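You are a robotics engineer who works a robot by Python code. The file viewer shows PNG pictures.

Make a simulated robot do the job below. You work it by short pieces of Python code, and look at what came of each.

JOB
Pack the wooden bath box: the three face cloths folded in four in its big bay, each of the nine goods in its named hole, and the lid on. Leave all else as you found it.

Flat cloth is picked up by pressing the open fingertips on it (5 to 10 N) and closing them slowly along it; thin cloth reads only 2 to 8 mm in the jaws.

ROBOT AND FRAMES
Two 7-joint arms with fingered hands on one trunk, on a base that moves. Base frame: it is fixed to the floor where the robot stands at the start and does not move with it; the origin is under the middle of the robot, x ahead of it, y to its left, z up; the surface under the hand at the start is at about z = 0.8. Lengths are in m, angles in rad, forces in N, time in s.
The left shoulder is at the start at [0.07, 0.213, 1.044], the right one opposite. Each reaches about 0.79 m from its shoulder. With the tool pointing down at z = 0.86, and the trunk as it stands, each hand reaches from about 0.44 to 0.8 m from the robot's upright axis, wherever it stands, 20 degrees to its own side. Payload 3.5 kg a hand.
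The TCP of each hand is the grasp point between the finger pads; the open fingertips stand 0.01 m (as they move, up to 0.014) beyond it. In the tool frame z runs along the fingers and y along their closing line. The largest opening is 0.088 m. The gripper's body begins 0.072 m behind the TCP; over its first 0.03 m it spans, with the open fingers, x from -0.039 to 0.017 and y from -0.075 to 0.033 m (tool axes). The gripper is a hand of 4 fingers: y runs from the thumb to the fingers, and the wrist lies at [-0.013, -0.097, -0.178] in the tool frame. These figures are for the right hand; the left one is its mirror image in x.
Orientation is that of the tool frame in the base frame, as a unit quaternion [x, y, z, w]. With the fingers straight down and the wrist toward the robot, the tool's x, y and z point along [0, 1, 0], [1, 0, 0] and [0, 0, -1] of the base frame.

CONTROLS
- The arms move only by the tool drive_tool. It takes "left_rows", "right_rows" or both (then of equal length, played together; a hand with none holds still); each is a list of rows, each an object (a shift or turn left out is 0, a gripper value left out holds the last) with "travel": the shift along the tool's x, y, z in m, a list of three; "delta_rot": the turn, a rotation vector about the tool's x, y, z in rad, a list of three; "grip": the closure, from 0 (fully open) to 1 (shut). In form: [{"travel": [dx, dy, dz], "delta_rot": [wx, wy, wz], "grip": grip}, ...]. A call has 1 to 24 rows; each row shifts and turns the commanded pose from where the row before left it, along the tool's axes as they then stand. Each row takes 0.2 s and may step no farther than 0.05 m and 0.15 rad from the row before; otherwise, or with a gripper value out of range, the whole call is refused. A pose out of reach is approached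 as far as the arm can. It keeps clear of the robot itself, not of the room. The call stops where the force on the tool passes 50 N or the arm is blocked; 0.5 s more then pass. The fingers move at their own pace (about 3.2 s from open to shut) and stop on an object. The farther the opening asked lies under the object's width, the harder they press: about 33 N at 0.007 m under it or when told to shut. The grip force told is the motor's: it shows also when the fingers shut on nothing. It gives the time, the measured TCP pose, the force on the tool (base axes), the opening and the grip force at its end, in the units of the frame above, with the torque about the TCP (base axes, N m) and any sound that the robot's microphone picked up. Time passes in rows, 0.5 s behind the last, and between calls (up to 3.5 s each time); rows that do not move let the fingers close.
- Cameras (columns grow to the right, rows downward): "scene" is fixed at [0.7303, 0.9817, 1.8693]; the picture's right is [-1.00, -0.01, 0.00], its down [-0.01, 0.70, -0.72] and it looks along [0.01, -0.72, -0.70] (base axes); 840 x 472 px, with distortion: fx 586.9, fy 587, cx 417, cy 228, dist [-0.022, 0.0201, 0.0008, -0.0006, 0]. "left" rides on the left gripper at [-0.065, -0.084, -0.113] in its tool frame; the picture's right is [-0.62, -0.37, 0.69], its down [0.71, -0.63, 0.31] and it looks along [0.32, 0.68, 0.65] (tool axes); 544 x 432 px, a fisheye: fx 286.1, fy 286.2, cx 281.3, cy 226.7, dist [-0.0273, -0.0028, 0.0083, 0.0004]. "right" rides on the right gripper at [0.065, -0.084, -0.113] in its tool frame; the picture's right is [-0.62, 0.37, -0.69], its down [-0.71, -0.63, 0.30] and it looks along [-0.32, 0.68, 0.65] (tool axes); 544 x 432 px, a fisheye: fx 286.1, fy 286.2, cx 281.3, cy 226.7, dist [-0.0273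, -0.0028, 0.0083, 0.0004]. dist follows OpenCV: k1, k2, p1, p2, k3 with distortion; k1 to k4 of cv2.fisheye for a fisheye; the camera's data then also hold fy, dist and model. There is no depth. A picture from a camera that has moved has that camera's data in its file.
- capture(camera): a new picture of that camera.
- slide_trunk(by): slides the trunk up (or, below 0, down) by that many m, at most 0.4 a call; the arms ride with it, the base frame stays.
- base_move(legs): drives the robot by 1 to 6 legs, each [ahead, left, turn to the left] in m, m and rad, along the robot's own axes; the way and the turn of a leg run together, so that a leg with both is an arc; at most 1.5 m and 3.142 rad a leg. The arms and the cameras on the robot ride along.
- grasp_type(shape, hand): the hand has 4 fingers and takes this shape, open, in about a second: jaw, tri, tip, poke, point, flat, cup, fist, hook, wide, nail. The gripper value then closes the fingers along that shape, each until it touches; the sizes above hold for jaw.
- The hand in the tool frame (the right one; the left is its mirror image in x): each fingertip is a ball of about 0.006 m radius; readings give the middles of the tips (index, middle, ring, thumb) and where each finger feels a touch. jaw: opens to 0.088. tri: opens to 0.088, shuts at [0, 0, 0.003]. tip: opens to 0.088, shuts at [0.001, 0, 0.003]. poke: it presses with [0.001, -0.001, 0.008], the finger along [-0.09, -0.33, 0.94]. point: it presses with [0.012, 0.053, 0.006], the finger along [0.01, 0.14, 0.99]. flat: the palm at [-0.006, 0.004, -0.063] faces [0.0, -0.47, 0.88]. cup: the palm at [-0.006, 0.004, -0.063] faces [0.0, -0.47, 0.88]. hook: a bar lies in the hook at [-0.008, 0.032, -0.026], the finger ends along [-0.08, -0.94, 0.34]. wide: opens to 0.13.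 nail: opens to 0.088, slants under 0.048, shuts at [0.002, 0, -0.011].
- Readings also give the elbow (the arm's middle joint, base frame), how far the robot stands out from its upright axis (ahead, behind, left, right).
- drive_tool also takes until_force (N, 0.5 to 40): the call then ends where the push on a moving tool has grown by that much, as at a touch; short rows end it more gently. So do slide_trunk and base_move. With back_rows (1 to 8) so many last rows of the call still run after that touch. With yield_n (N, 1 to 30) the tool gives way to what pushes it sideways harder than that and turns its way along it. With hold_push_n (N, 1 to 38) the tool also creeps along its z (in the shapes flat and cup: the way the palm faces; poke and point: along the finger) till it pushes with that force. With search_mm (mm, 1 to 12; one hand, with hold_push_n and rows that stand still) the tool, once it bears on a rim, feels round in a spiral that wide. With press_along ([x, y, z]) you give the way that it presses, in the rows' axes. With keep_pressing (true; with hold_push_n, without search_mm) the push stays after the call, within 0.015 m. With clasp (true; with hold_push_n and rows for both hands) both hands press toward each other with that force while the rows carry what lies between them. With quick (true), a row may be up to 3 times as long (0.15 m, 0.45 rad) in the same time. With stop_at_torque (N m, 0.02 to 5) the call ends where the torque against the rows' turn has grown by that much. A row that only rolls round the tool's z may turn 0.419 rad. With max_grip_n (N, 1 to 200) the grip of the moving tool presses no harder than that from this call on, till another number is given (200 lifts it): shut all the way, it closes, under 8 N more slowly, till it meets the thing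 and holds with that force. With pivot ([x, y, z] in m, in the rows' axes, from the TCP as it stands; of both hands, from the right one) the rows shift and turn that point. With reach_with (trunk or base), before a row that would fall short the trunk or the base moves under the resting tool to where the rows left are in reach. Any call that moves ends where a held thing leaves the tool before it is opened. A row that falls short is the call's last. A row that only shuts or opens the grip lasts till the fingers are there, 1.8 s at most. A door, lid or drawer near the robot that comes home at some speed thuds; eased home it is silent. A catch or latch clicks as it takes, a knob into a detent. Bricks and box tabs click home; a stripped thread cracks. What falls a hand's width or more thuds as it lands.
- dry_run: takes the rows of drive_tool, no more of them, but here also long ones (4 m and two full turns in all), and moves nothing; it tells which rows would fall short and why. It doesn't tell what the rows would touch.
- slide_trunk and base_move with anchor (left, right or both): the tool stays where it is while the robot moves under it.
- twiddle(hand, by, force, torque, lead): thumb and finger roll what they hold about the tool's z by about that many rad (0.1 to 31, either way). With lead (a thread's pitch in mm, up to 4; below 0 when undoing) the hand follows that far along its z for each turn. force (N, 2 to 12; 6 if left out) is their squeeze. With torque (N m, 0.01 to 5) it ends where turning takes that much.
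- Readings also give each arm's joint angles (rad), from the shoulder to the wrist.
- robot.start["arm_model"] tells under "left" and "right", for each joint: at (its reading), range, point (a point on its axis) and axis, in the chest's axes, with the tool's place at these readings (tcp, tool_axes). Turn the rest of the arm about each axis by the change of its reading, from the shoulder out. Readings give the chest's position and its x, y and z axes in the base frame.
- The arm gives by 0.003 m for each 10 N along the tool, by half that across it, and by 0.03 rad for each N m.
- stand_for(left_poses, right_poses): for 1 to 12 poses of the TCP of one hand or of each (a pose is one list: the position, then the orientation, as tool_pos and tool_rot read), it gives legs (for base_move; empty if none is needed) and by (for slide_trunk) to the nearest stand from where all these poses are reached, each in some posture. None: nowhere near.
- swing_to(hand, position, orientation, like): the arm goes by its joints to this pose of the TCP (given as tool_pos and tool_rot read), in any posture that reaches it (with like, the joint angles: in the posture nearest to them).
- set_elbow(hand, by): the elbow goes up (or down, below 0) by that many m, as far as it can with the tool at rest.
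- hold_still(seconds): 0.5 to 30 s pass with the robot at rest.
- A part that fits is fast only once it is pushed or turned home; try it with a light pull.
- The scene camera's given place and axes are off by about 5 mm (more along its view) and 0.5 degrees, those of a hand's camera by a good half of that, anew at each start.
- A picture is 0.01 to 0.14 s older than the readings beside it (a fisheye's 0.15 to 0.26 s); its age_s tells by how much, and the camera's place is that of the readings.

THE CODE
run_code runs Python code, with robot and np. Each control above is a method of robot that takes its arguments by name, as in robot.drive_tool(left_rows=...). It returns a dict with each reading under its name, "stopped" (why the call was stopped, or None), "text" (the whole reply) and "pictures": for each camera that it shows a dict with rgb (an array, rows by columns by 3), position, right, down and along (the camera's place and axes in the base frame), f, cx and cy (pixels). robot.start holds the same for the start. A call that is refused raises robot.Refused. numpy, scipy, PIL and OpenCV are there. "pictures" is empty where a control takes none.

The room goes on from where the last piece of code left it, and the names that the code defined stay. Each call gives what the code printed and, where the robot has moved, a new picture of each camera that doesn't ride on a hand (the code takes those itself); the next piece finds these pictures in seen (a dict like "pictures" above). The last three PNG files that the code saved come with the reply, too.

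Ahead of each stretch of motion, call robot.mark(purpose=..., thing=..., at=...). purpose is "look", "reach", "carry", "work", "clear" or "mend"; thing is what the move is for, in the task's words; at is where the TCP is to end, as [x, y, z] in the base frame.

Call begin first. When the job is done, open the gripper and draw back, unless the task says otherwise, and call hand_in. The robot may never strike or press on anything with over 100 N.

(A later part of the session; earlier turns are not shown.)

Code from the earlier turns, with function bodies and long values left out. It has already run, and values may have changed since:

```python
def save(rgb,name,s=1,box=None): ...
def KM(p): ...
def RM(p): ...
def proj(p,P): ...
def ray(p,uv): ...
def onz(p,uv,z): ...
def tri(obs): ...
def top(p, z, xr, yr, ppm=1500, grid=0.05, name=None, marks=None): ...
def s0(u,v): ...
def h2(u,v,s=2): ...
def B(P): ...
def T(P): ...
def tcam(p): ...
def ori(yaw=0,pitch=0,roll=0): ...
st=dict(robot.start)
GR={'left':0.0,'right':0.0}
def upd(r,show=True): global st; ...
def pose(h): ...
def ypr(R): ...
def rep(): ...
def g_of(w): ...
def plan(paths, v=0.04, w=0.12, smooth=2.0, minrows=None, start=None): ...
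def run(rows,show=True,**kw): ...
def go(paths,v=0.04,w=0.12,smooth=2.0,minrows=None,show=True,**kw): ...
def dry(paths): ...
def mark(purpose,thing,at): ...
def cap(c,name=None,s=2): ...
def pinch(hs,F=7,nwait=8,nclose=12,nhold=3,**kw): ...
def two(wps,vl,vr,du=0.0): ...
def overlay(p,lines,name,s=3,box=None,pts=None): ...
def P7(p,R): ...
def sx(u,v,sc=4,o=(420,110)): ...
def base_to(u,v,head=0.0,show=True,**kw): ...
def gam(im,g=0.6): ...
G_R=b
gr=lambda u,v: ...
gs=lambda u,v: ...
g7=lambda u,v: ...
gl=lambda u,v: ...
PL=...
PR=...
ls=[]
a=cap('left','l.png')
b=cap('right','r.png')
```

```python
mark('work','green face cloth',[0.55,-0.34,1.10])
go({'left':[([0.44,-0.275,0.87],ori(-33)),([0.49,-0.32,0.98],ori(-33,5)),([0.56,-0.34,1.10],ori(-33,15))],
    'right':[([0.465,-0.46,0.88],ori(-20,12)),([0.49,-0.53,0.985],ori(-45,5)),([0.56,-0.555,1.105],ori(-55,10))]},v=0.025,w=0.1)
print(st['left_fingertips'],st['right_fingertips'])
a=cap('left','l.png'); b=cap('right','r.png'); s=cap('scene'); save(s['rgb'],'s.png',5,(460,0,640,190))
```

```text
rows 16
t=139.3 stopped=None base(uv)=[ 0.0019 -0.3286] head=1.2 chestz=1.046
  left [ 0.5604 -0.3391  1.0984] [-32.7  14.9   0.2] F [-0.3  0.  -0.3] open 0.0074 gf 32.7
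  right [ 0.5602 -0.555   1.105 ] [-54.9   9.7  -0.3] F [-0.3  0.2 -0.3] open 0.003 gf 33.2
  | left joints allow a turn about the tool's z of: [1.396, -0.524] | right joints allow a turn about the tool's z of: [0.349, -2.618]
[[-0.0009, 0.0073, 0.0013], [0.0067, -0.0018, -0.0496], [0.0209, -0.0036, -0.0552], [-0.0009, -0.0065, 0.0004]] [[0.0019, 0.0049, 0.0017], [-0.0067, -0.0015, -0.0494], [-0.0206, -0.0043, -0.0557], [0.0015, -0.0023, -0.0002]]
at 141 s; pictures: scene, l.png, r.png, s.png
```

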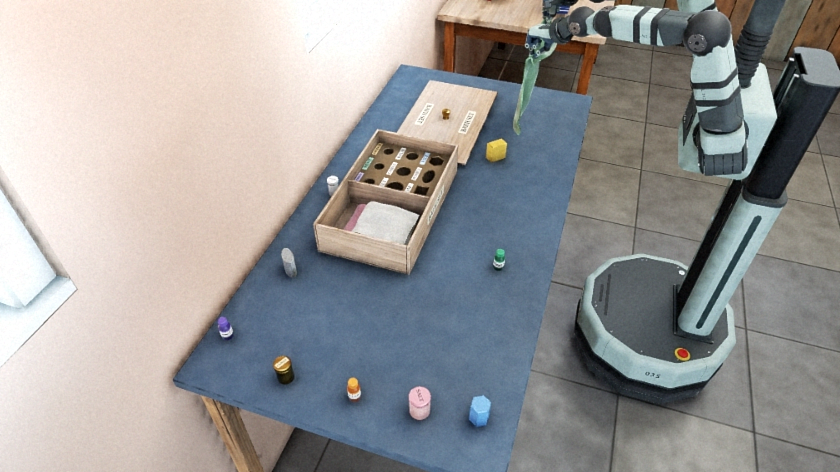

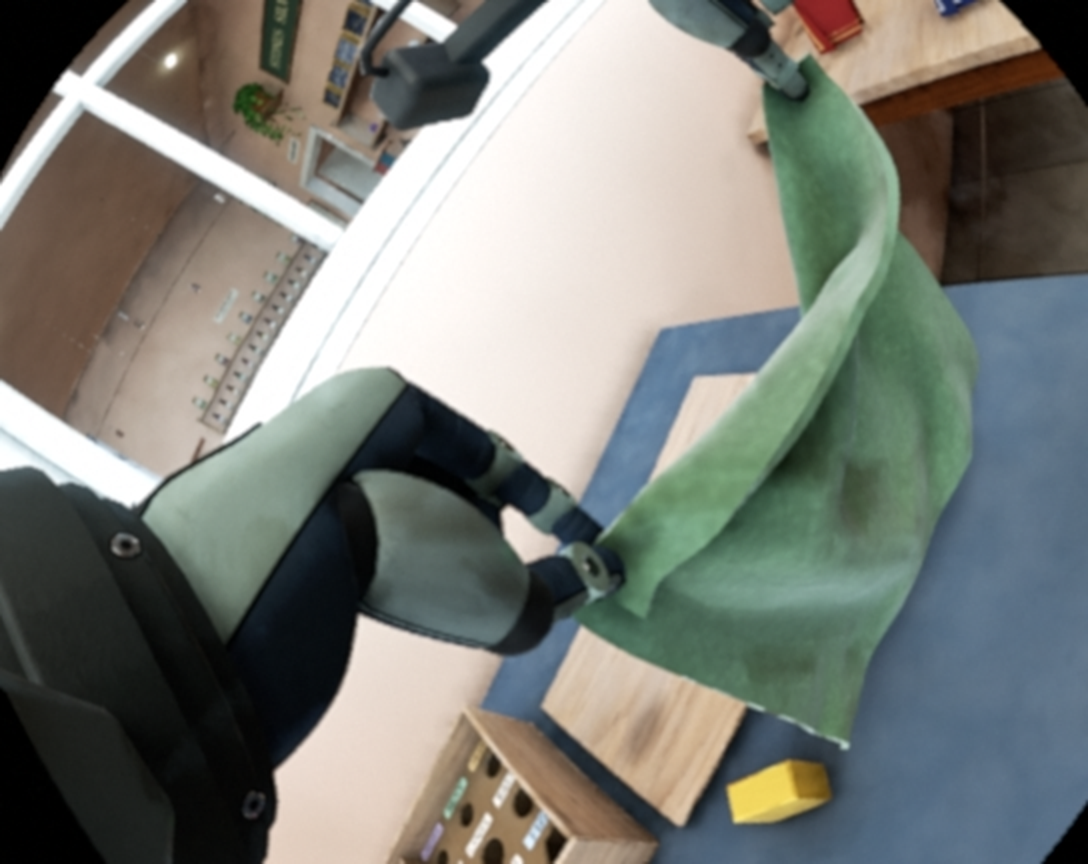

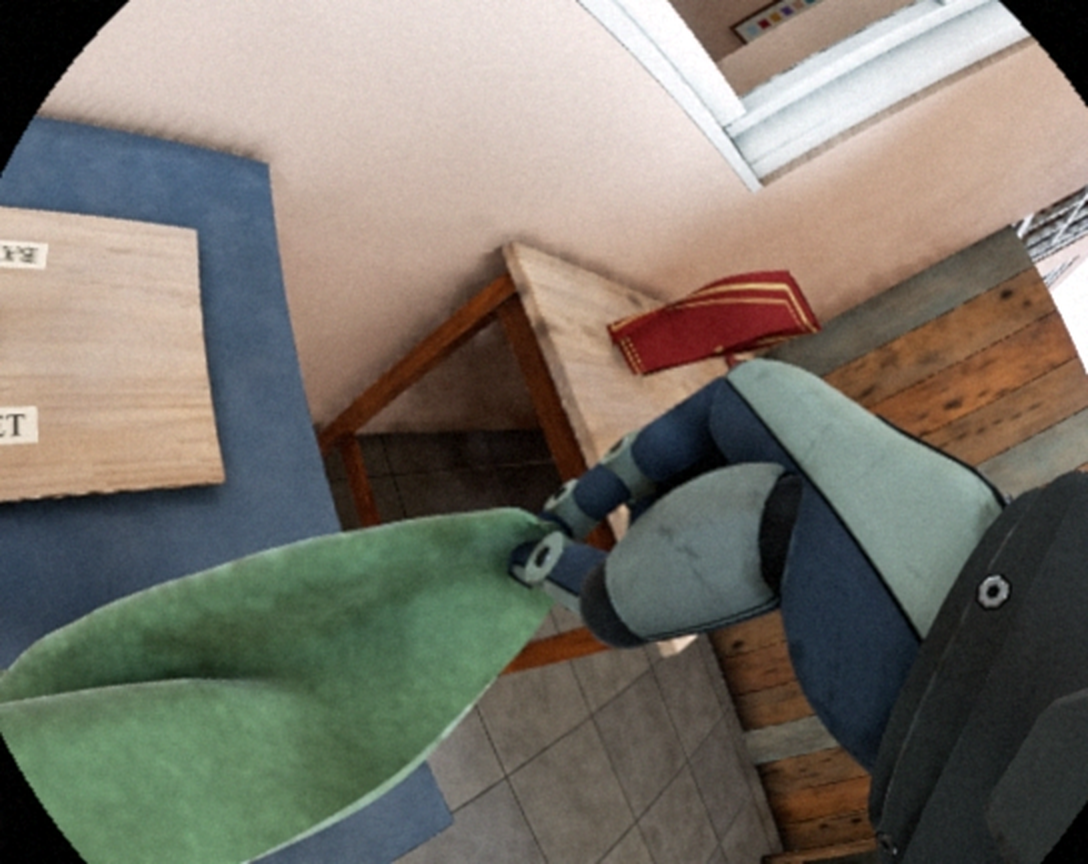

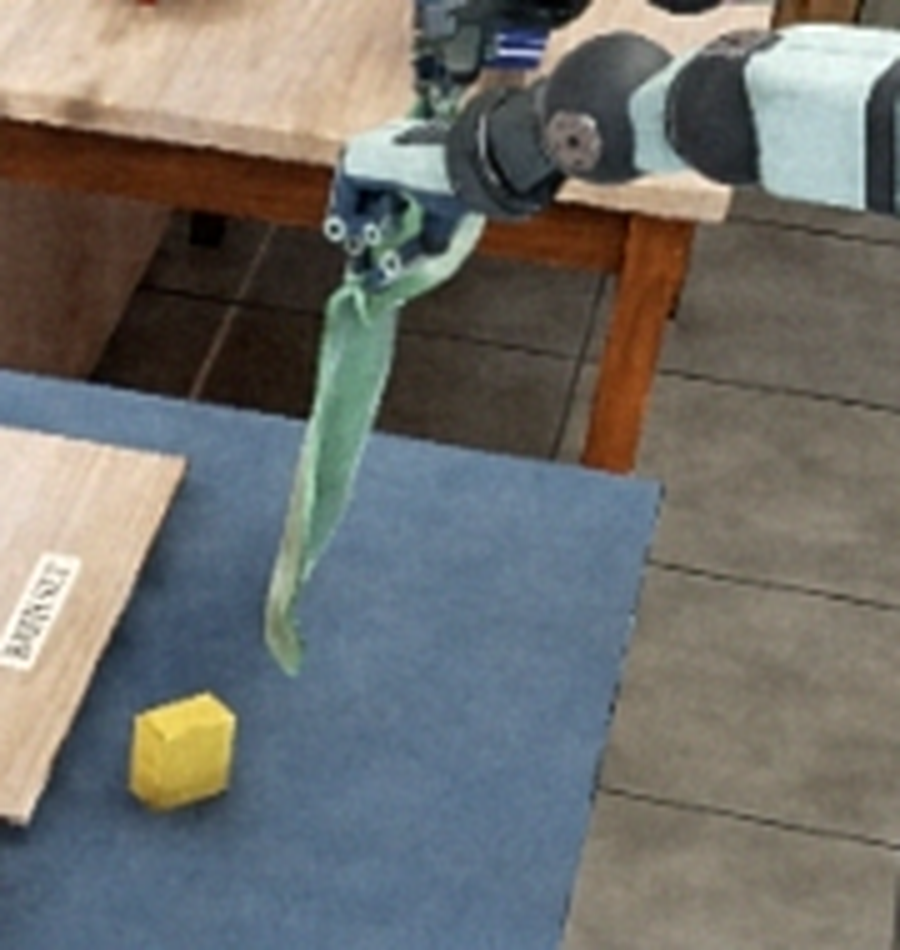

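```python
print(tri([(a,h2(848,748)),(s,sx(293,672,5,(460,0)))]))
wl=[(0.70,1.095,30,15),(0.69,1.06,30,15),(0.625,1.025,28,15),(0.535,0.93,22,10),(0.465,0.852,15,5),(0.432,0.824,10,5)]
P={'left':[([u,-0.352,z-0.004],ori(-33,pl)) for u,z,pl,pr in wl],'right':[([u-0.008,-0.585,z+0.004],ori(-55,pr)) for u,z,pl,pr in wl]}
dry(P)
```

```text
(array([ 0.5722, -0.2996,  0.8629]), [0.002197477789945225, 0.0021974777899453754])
every row is in reach
left fingertips at the last pose, as now bent (base frame): [[0.306, -0.475, 0.819], [0.301, -0.456, 0.868], [0.31, -0.445, 0.873], [0.298, -0.465, 0.818]]
right fingertips at the last pose, as now bent (base frame): [[0.227, -0.691, 0.826], [0.215, -0.683, 0.876], [0.201, -0.685, 0.882], [0.224, -0.684, 0.827]]
at 143 s; pictures: scene
```

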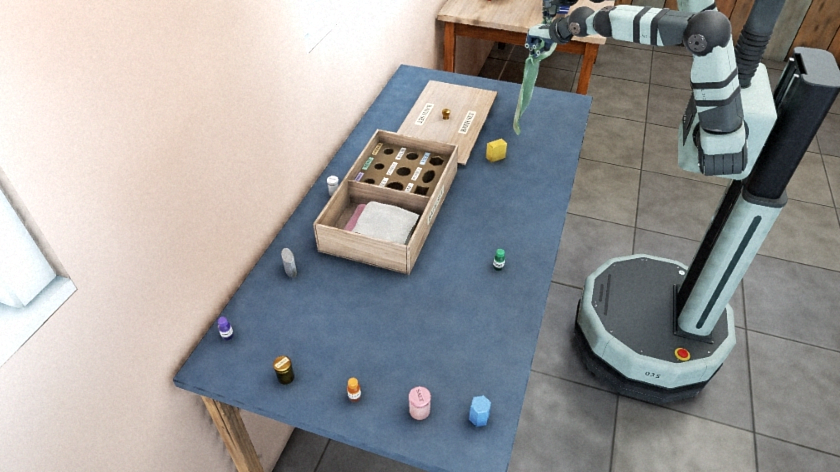

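```python
wl=[(0.70,1.09,30,15),(0.69,1.048,30,15),(0.625,1.012,28,15),(0.535,0.925,22,10),(0.465,0.85,15,5),(0.432,0.826,10,5)]
P={'left':[([u,-0.362,z-0.004],ori(-33,pl)) for u,z,pl,pr in wl],'right':[([u-0.008,-0.594,z+0.004],ori(-55,pr)) for u,z,pl,pr in wl]}
mark('work','green face cloth',[0.432,-0.362,0.822])
go(P,v=[0.03,0.022,0.025,0.025,0.025,0.02],w=0.1)
a=cap('left','l.png'); b=cap('right','r.png'); s=cap('scene'); save(s['rgb'],'s.png',6,(460,60,620,190))
```

```text
rows 23
t=147.9 stopped=None base(uv)=[ 0.0019 -0.3286] head=1.2 chestz=1.046
  left [ 0.4325 -0.363   0.8224] [-33.2  10.2  -0.2] F [0.  0.2 0.1] open 0.0067 gf 32.5
  right [ 0.4253 -0.5945  0.8295] [-55.5   5.5   0.3] F [ 0.2  0.2 -0.2] open 0.003 gf 33.2
  | left joints allow a turn about the tool's z of: [2.443, -0.175] | right joints allow a turn about the tool's z of: [2.793, -4.363]
at 148 s; pictures: scene, l.png, r.png, s.png
```

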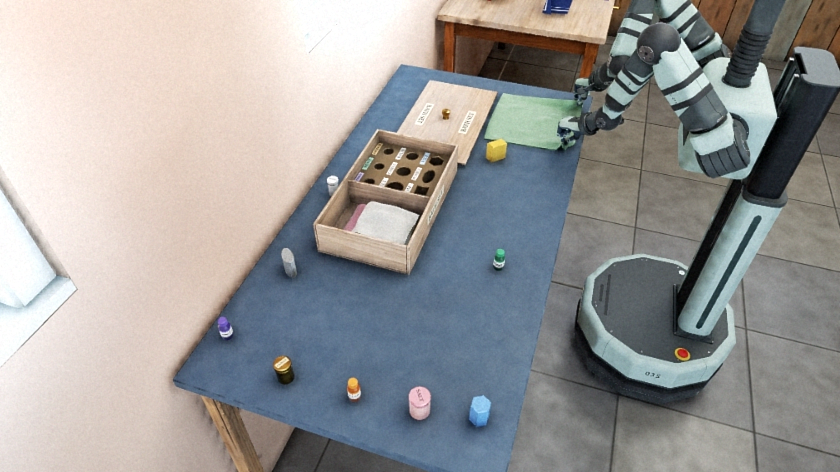

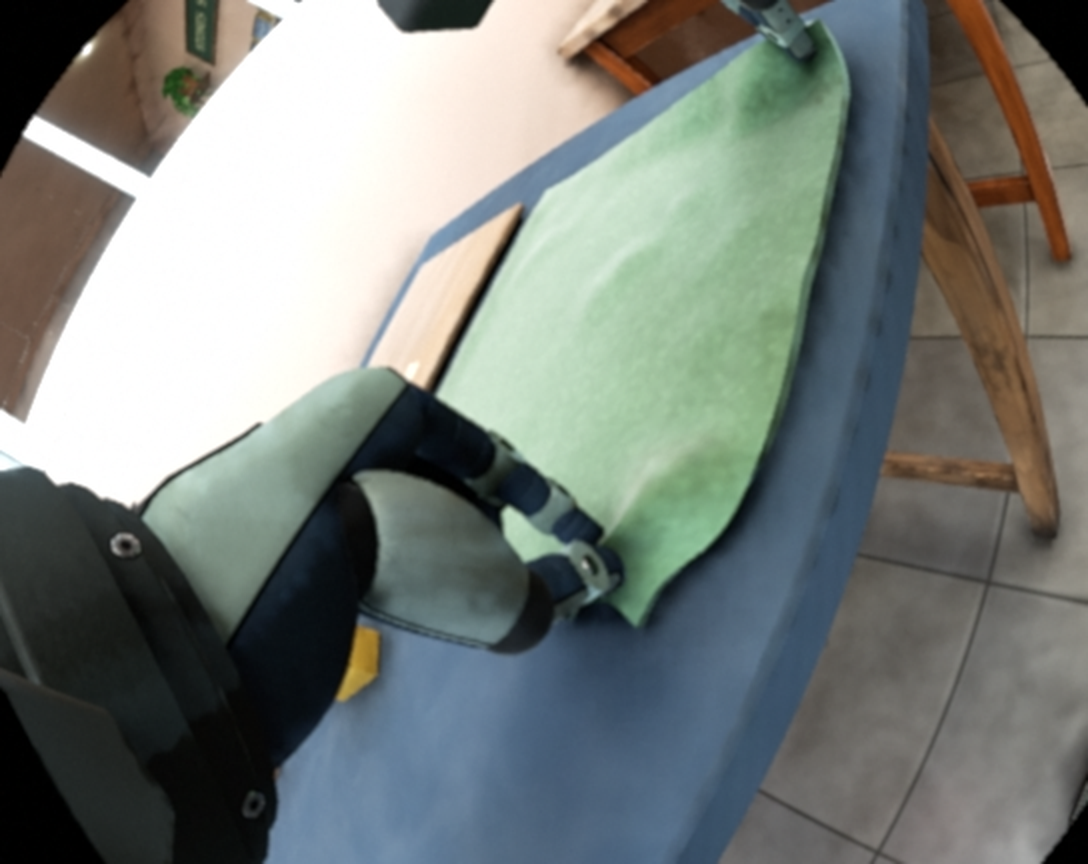

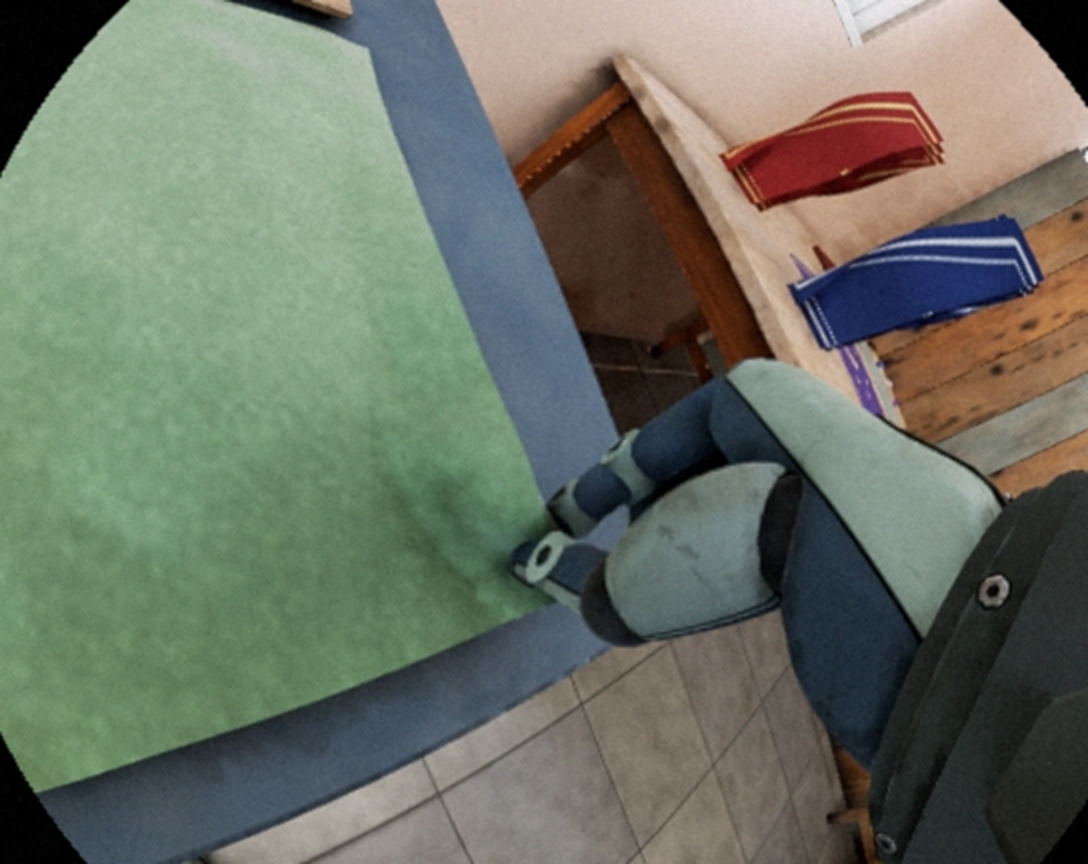

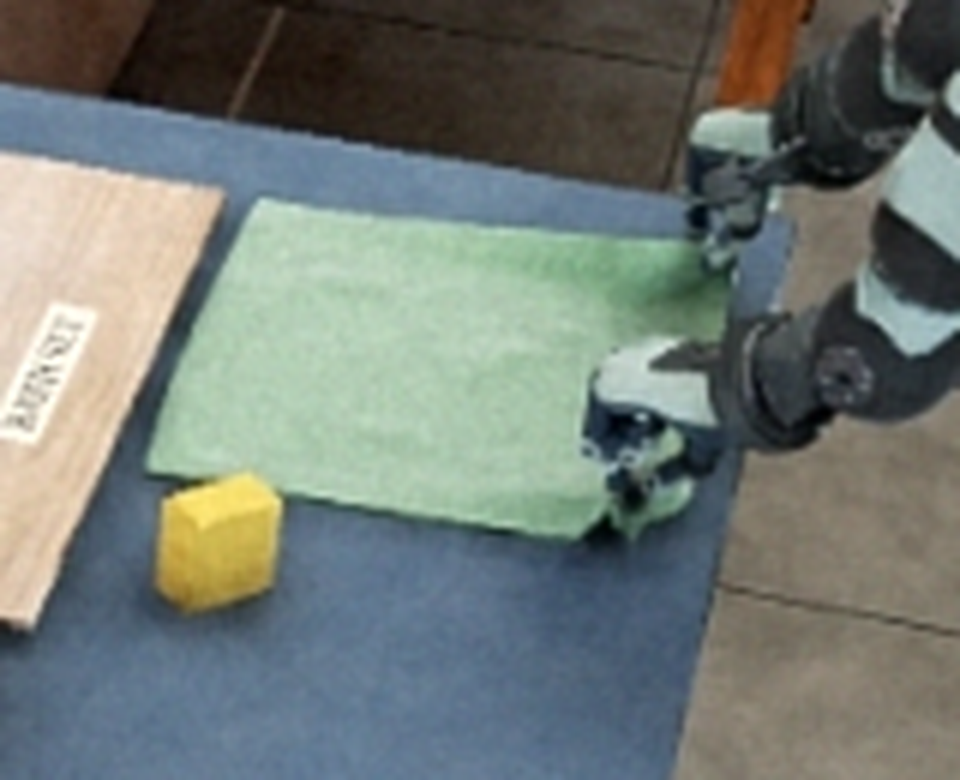

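```python
mark('reach','green face cloth',[0.52,-0.36,0.93])
g=g_of(0.035)
go({'left':[([0.431,-0.361,0.825],ori(-33,5),g),([0.435,-0.36,0.875],ori(-28,0),g),([0.52,-0.355,0.94],ori(0,0),0.2)],
    'right':[([0.424,-0.596,0.831],ori(-55,5),g),([0.426,-0.60,0.88],ori(-48,0),g),([0.52,-0.58,0.945],ori(0,0),0.2)]},v=0.03,w=0.13,minrows=[6,2,2],smooth=1.5)
upd(robot.grasp_type(shape='jaw',hand='left'),False); upd(robot.grasp_type(shape='jaw',hand='right')); GR['left']=GR['right']=0.0
a=cap('left'); b=cap('right'); s=cap('scene')
top(a,0.800,(0.36,0.74),(-0.7,-0.25),2000,name='t1.png',grid=0.02);top(b,0.807,(0.36,0.74),(-0.7,-0.25),2000,name='t2.png',grid=0.02);top(s,0.803,(0.36,0.74),(-0.7,-0.25),2000,name='t3.png',grid=0.02)
```

```text
rows 16
t=152.1 stopped=None base(uv)=[ 0.0019 -0.3286] head=1.2 chestz=1.046
  left [ 0.5194 -0.3556  0.9401] [-0.1  0.2  0.1] F [-0.1  0.1  0. ] open 0.0725 gf 0.2
  right [ 0.5204 -0.5794  0.9448] [ 0.  -0.2  0.1] F [-0.1  0.2 -0.4] open 0.0718 gf 0.0
  | left joints allow a turn about the tool's z of: [2.269, -0.175] | right joints allow a turn about the tool's z of: [2.094, -4.014]
t=153.9 stopped=None base(uv)=[ 0.0019 -0.3286] head=1.2 chestz=1.046
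  left [ 0.5194 -0.3556  0.9401] [-0.1  0.2  0.1] F [-0.   0.1 -0.2] open 0.0829 gf 0.2
  right [ 0.5206 -0.5795  0.9447] [ 0.  -0.2  0.1] F [-0.3  0.2 -0.2] open 0.0818 gf 0.1
at 154 s; pictures: scene, t1.png, t2.png, t3.png
```

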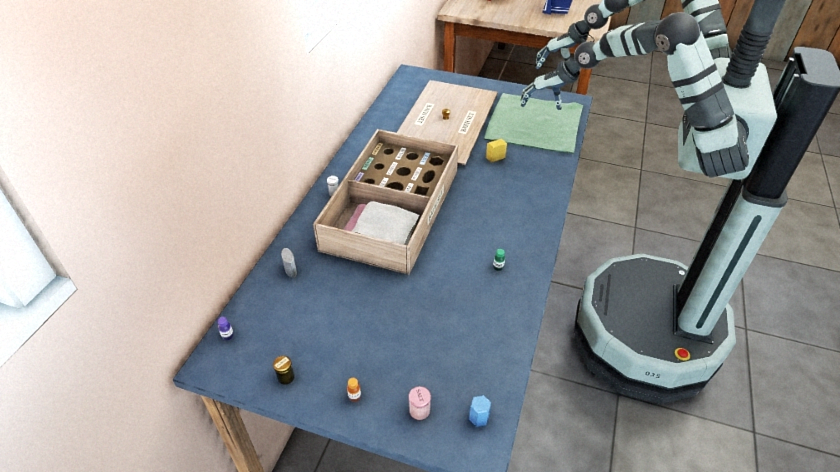

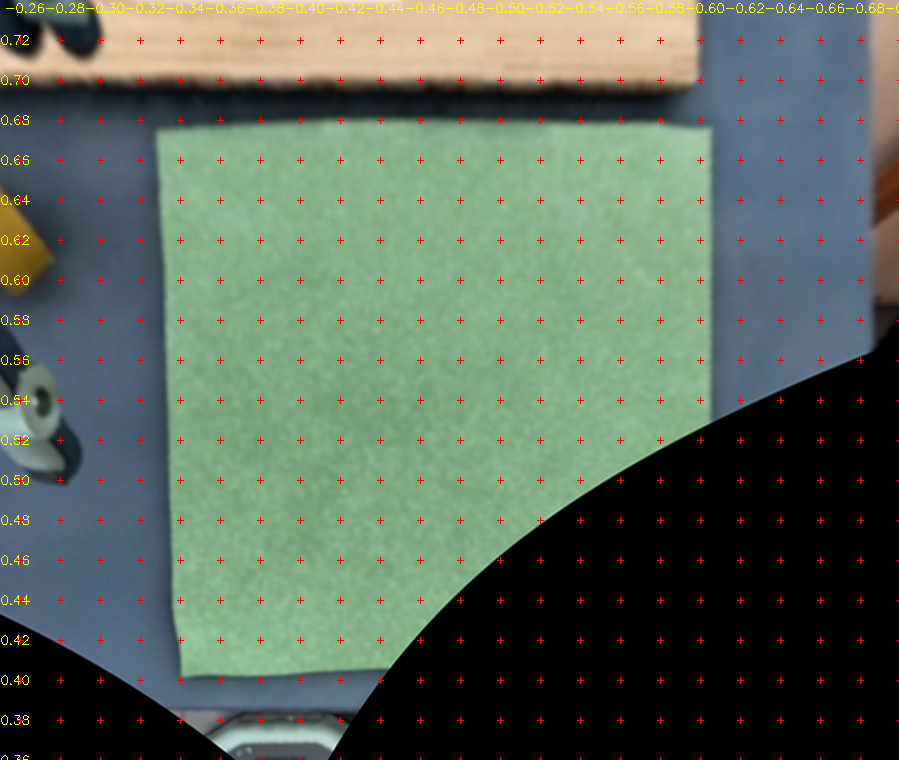

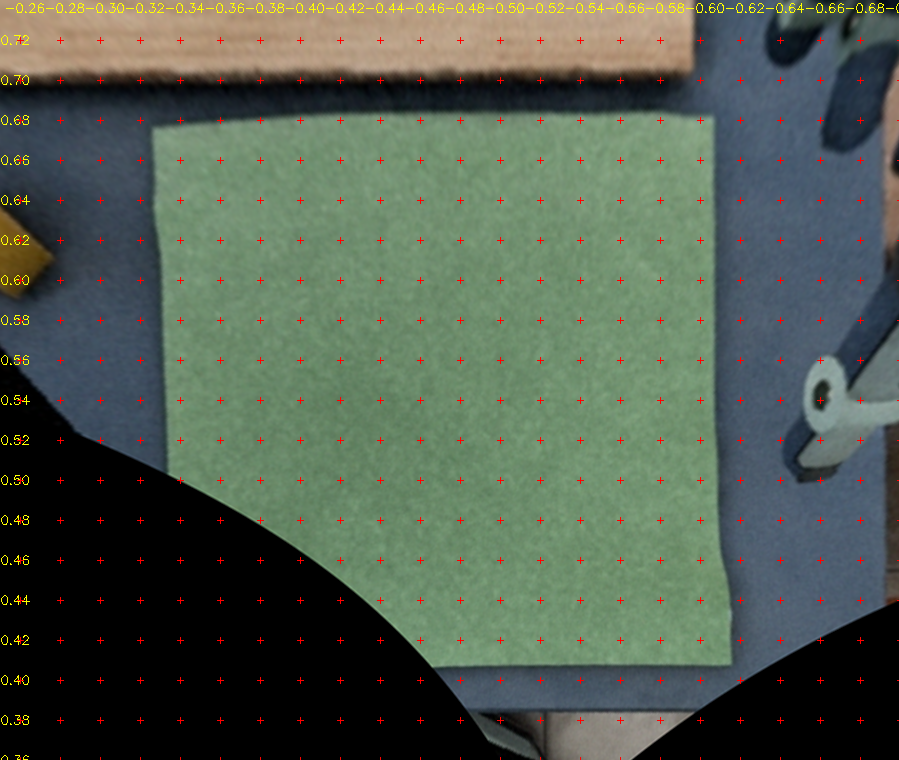

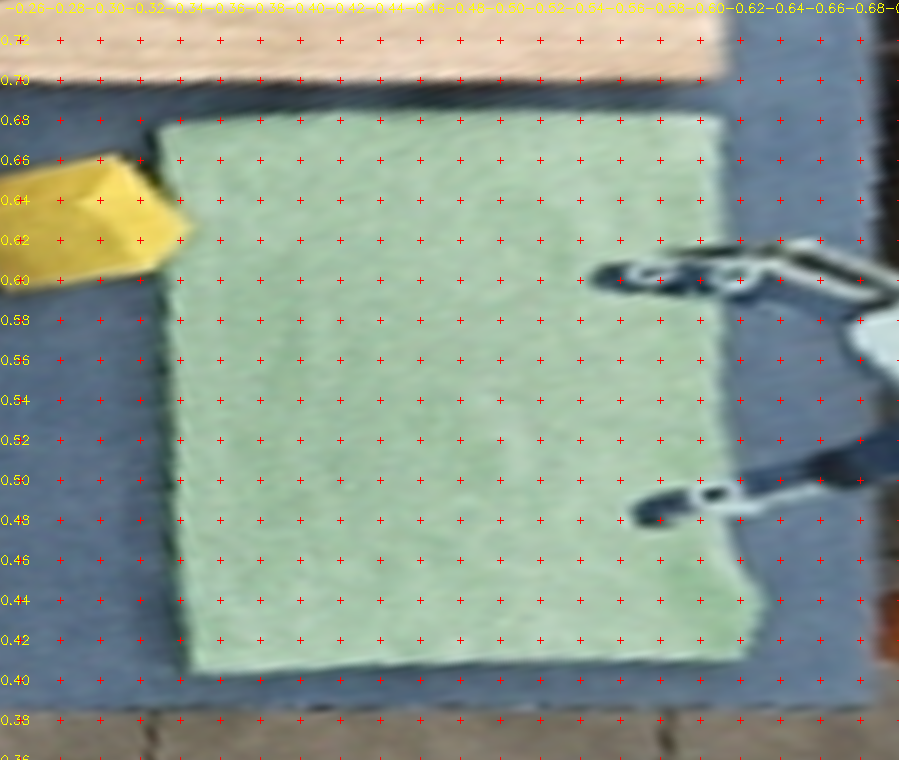

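```python
wl=[(0.535,0.90,0,None),(0.50,0.955,-8,None),(0.425,0.955,-28,None),(0.45,0.905,-32,None),(0.52,0.85,-32,None),(0.588,0.83,-30,None)]
dry(two(wl,-0.366,-0.570))
mark('reach','green face cloth',[0.531,-0.368,0.81])
g=g_of(0.052)
go({'left':[([0.531,-0.368,0.87],ori(1),g),([0.531,-0.368,0.818],ori(1),g)],'right':[([0.5435,-0.572,0.878],ori(1),g),([0.5435,-0.572,0.826],ori(1),g)]},v=[0.025,0.02],minrows=[5,2])
r=pinch(['left','right'],nwait=6,nclose=11,nhold=2)
print(st['left_fingertips'],st['right_fingertips'])
a=cap('left'); b=cap('right'); s=cap('scene')
top(a,0.800,(0.36,0.74),(-0.7,-0.25),2000,name='t1.png',grid=0.02);top(b,0.807,(0.36,0.74),(-0.7,-0.25),2000,name='t2.png',grid=0.02);top(s,0.803,(0.36,0.74),(-0.7,-0.25),2000,name='t3.png',grid=0.02)
```

```text
left hand would fall short: row 6 (row 6: the arm would meet the robot's body; short by 0.033 m and 0.017 rad; another posture of the arm reaches the last pose; with reach_with the robot looks for a place from which the rows are in reach)
left fingertips at the last pose, as now bent (base frame): [[0.484, -0.547, 0.799], [0.488, -0.534, 0.798], [0.495, -0.521, 0.8], [0.404, -0.516, 0.85]]
right fingertips at the last pose, as now bent (base frame): [[0.424, -0.731, 0.808], [0.419, -0.744, 0.807], [0.413, -0.757, 0.81], [0.341, -0.71, 0.858]]
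rows 10
t=156.6 stopped=None base(uv)=[ 0.0019 -0.3286] head=1.2 chestz=1.046
  left [ 0.531  -0.3684  0.818 ] [ 0.9 -0.   0.2] F [0.  0.2 0.3] open 0.0525 gf 0.1
  right [ 0.5428 -0.5717  0.826 ] [ 1.2  0.2 -0.1] F [-0.4  0.2 -0.2] open 0.0518 gf 0.1
  | left joints allow a turn about the tool's z of: [2.443, -0.175] | right joints allow a turn about the tool's z of: [2.094, -4.014]
rows 19
t=164.1 stopped=None base(uv)=[ 0.0019 -0.3286] head=1.2 chestz=1.046
  left [ 0.5316 -0.3674  0.8083] [ 1.   0.1 -0.2] F [-1.5  1.1  8.3] open 0.0056 gf 33.2
  right [ 0.5439 -0.5713  0.817 ] [ 1.1  0.7 -0.1] F [ 0.8 -0.9  7.3] open 0.0067 gf 33.0
  | left_mean force: [0.19, 0.14, 6.19] | right_mean force: [0.28, -0.04, 6.18] | left joints allow a turn about the tool's z of: [2.443, -0.175] | right joints allow a turn about the tool's z of: [2.094, -4.014]
[[-0.0064, 0.0114, 0.0032], [0.0102, 0.0055, 0.0023], [0.0228, 0.0032, -0.0001], [-0.001, 0.0009, -0.0011]] [[0.004, 0.009, 0.0032], [-0.0088, 0.0108, 0.0039], [-0.0226, 0.0058, 0.0014], [0.0009, -0.0053, -0.0005]]
at 164 s; pictures: scene, t1.png, t2.png, t3.png
```

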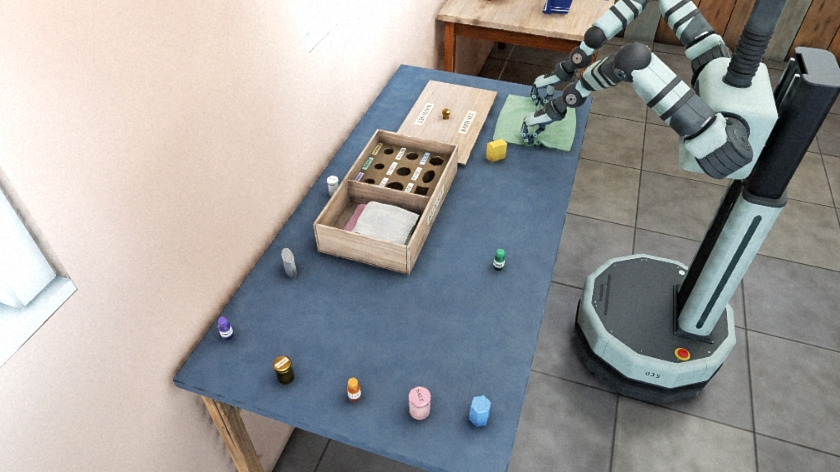

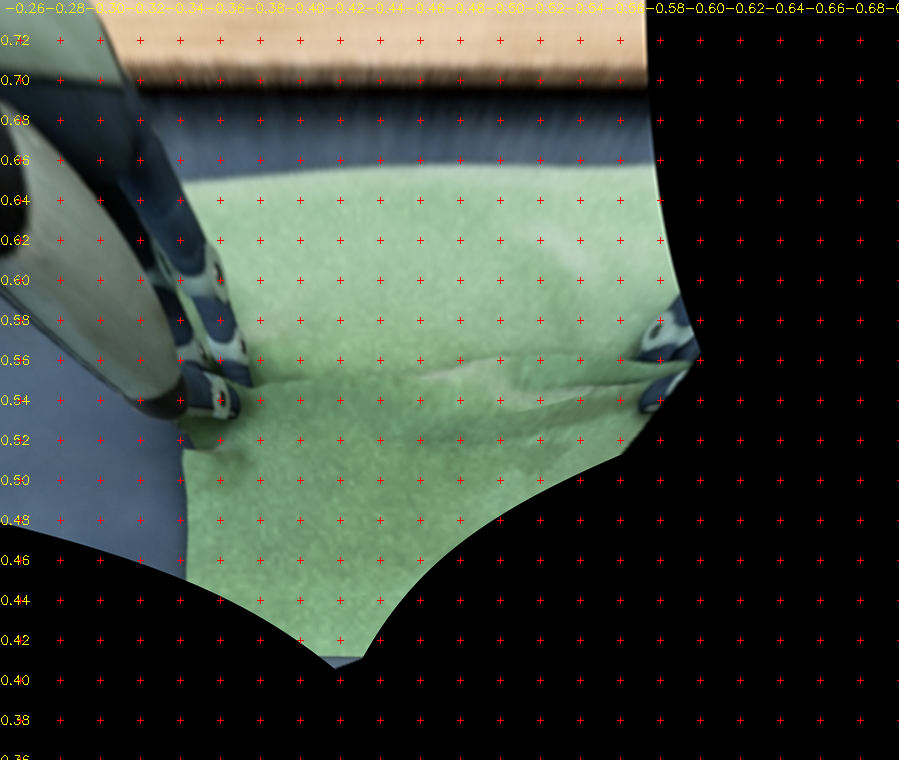

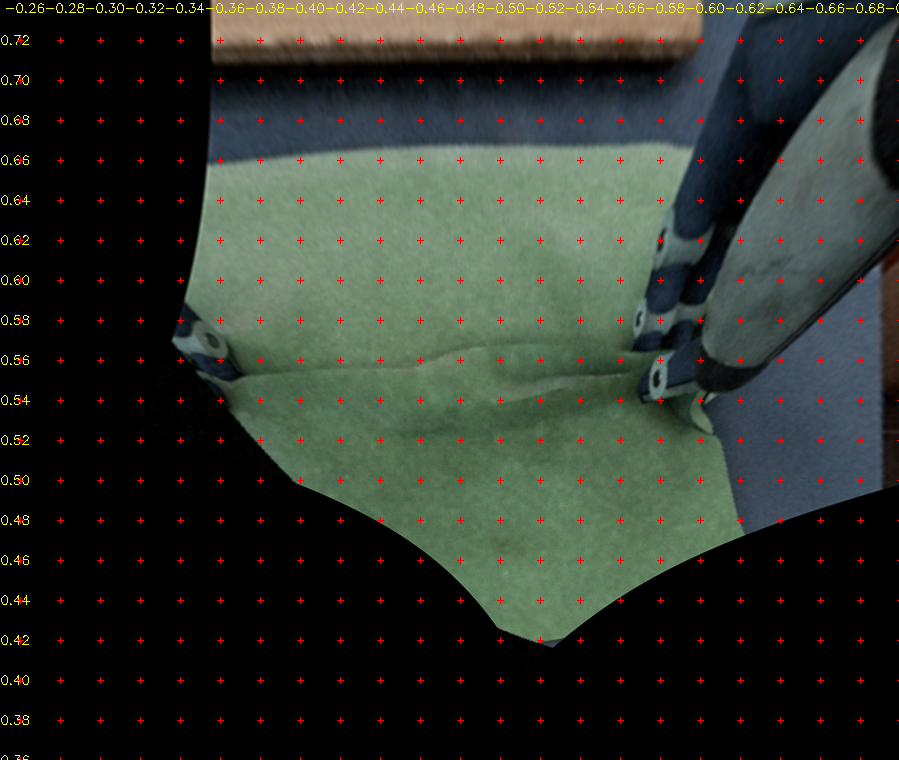

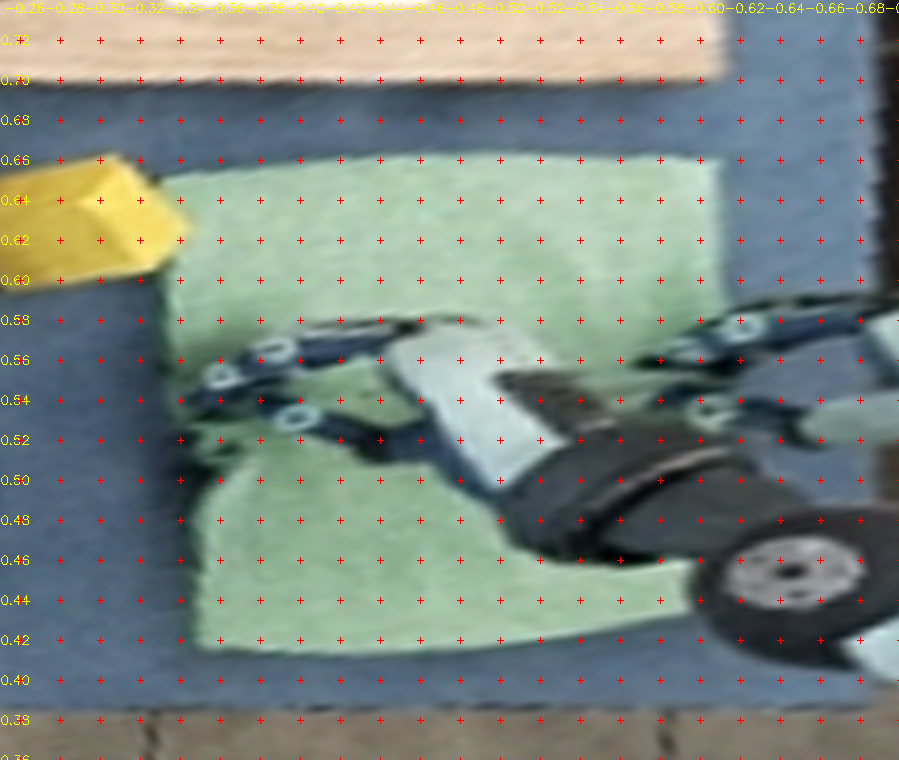

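```python
mark('work','green face cloth',[0.44,0.084,0.965])
go({'left':[([0.525,-0.368,0.90],ori(0)),([0.485,-0.34,0.96],ori(0,-6)),([0.44,-0.228,0.965],ori(0,-25))],
    'right':[([0.53,-0.571,0.908],ori(0)),([0.485,-0.543,0.968],ori(0,-6)),([0.44,-0.431,0.973],ori(0,-25))]},v=0.028,w=0.11)
base_to(0.01,-0.018,0.0)
a=cap('left','l.png'); b=cap('right','r.png'); s=cap('scene'); save(s['rgb'],'s.png',4,(420,110,640,300))
```

```text
rows 13
t=167.9 stopped=None base(uv)=[ 0.0019 -0.3286] head=1.2 chestz=1.045
  left [ 0.4403 -0.229   0.9612] [  0.1 -25.1   0.1] F [-0.1  0.1 -0.2] open 0.0 gf 33.3
  right [ 0.4402 -0.4324  0.9693] [ -0.1 -25.5  -0.2] F [-0.1  0.2 -0.5] open 0.0056 gf 33.1
  | left joints allow a turn about the tool's z of: [1.92, -0.873] | right joints allow a turn about the tool's z of: [0.873, -1.92]
t=169.9 stopped=None base(uv)=[ 0.0169 -0.0135] head=-0.4 chestz=1.045
  left [0.4553 0.0794 0.9606] [ -1.5 -25.2  -0.1] F [ 0.   0.5 -0.4] open 0.0 gf 33.1
  right [ 0.4502 -0.1238  0.9695] [ -1.6 -25.5  -0.3] F [-0.3  0.7 -0.5] open 0.0052 gf 33.5
at 171 s; pictures: scene, l.png, r.png, s.png
```

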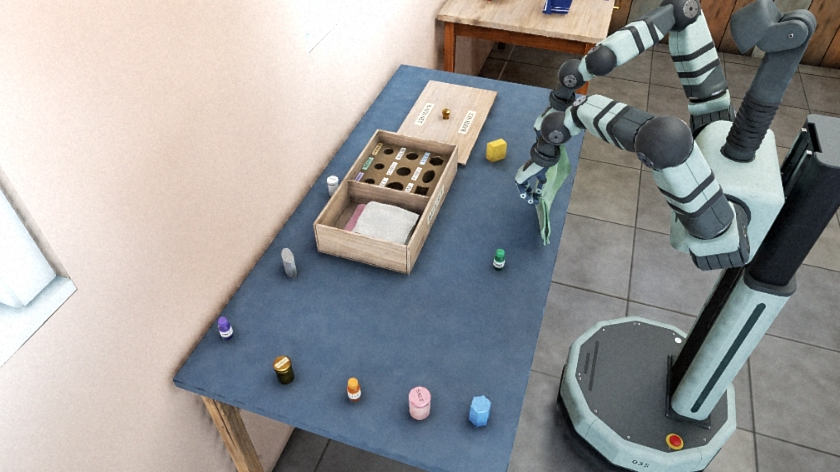

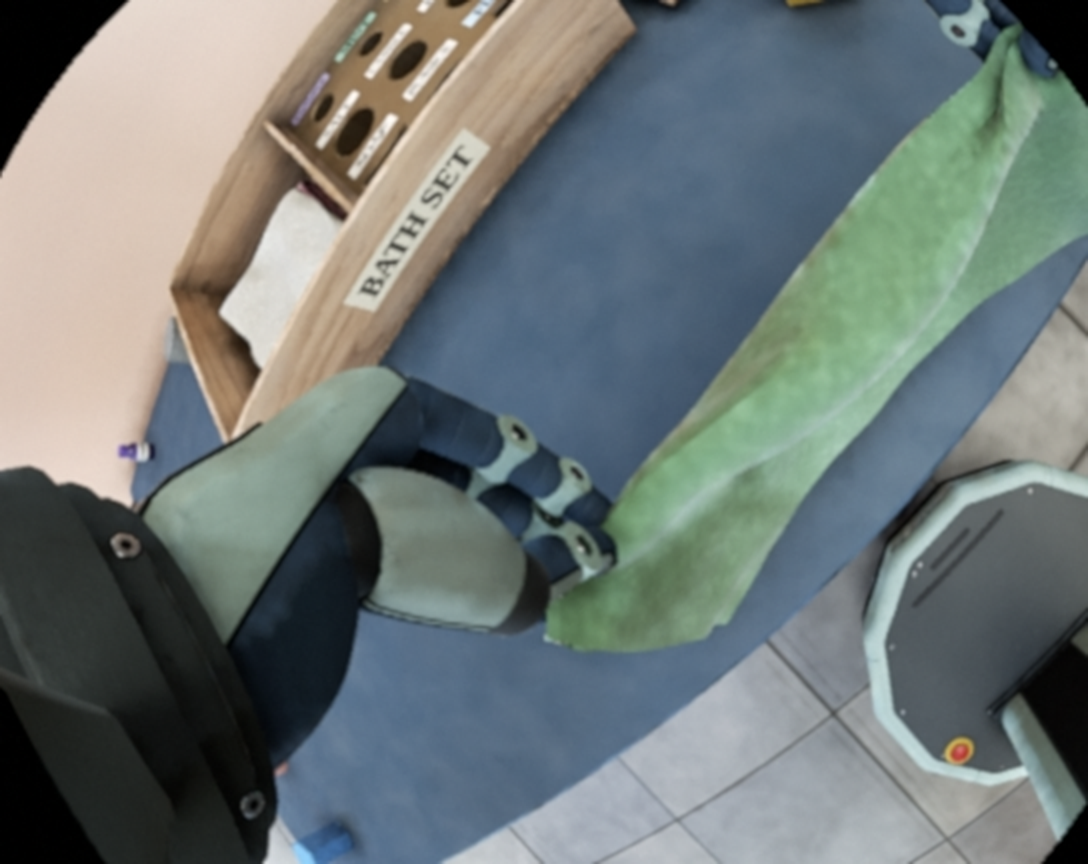

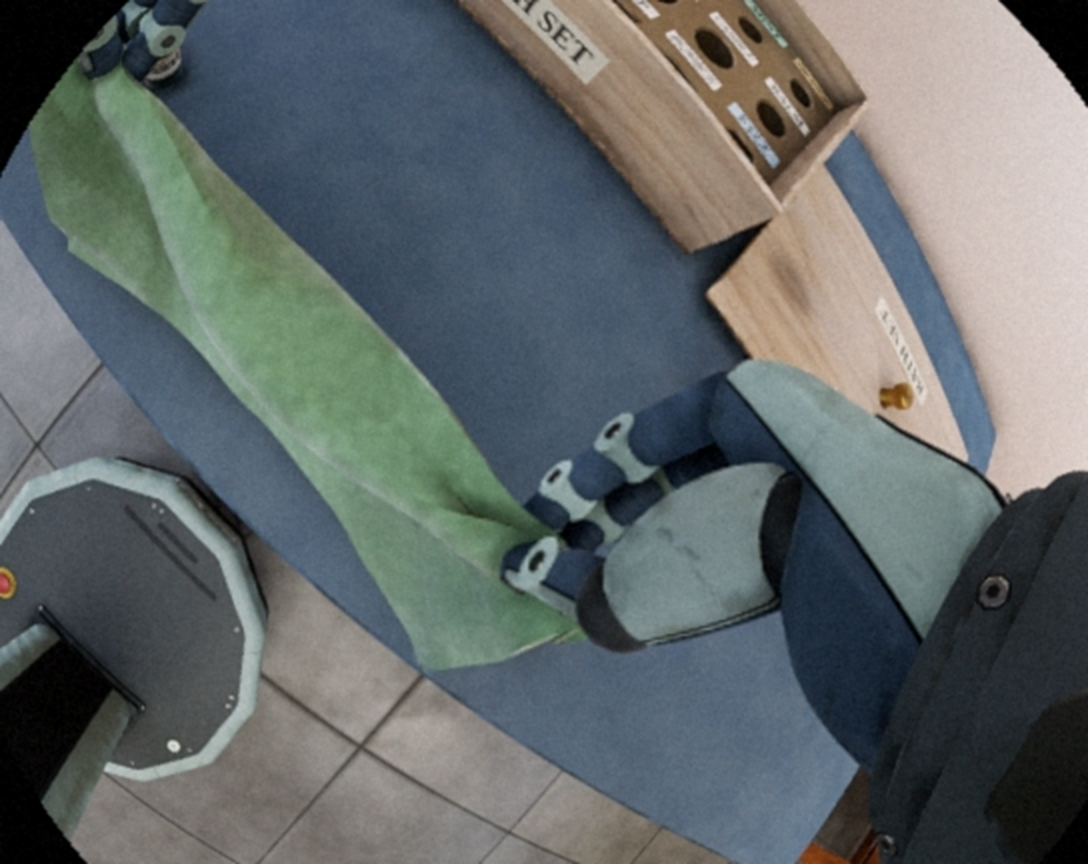

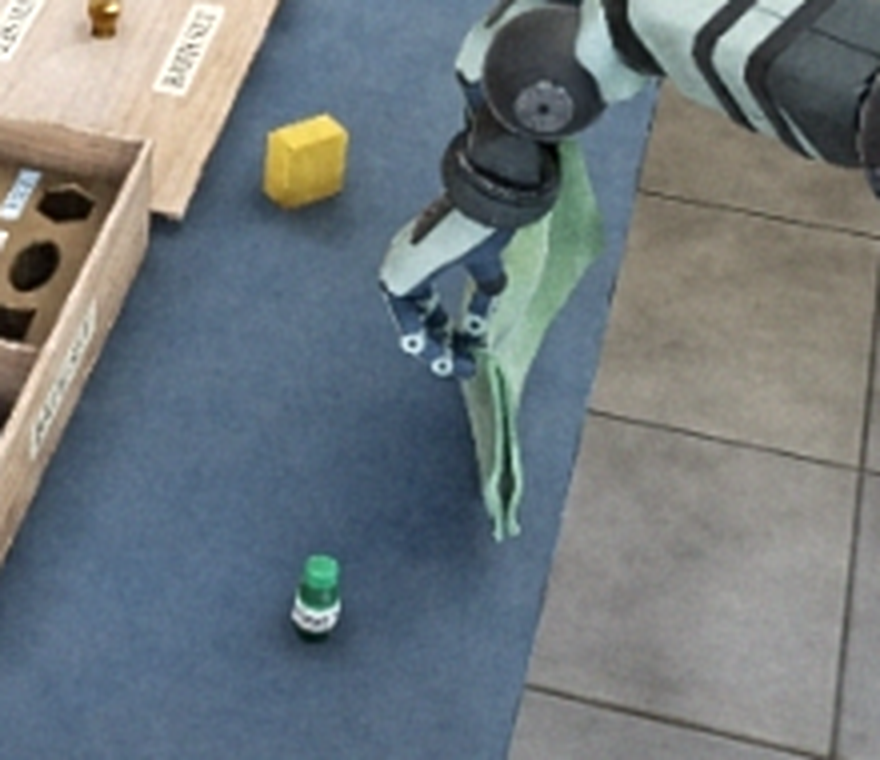

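```python
mark('work','green face cloth',[0.615,0.08,0.826])
P=two([(0.453,0.94,-30,None),(0.48,0.90,-32,None),(0.55,0.85,-32,None),(0.615,0.83,-32,None)],0.080,-0.123)
go(P,v=0.022)
a=cap('left'); b=cap('right'); s=cap('scene'); save(s['rgb'],'s.png',4,(420,110,640,300))
top(a,0.803,(0.44,0.70),(-0.2,0.2),2400,name='t1.png',grid=0.02);top(b,0.81,(0.44,0.70),(-0.2,0.2),2400,name='t2.png',grid=0.02)
```

```text
rows 13
t=175.2 stopped=None base(uv)=[ 0.0169 -0.0135] head=-0.4 chestz=1.045
  left [0.6152 0.0787 0.8263] [ -0.1 -31.6   0.1] F [-0.1  0.5  0. ] open 0.0 gf 33.3
  right [ 0.6156 -0.1244  0.8339] [  0.3 -31.7   0.3] F [-0.2  0.6 -0.2] open 0.0052 gf 33.4
  | left joints allow a turn about the tool's z of: [0.873, -0.524] | right joints allow a turn about the tool's z of: [0.698, -0.873]
at 175 s; pictures: scene, s.png, t1.png, t2.png
```

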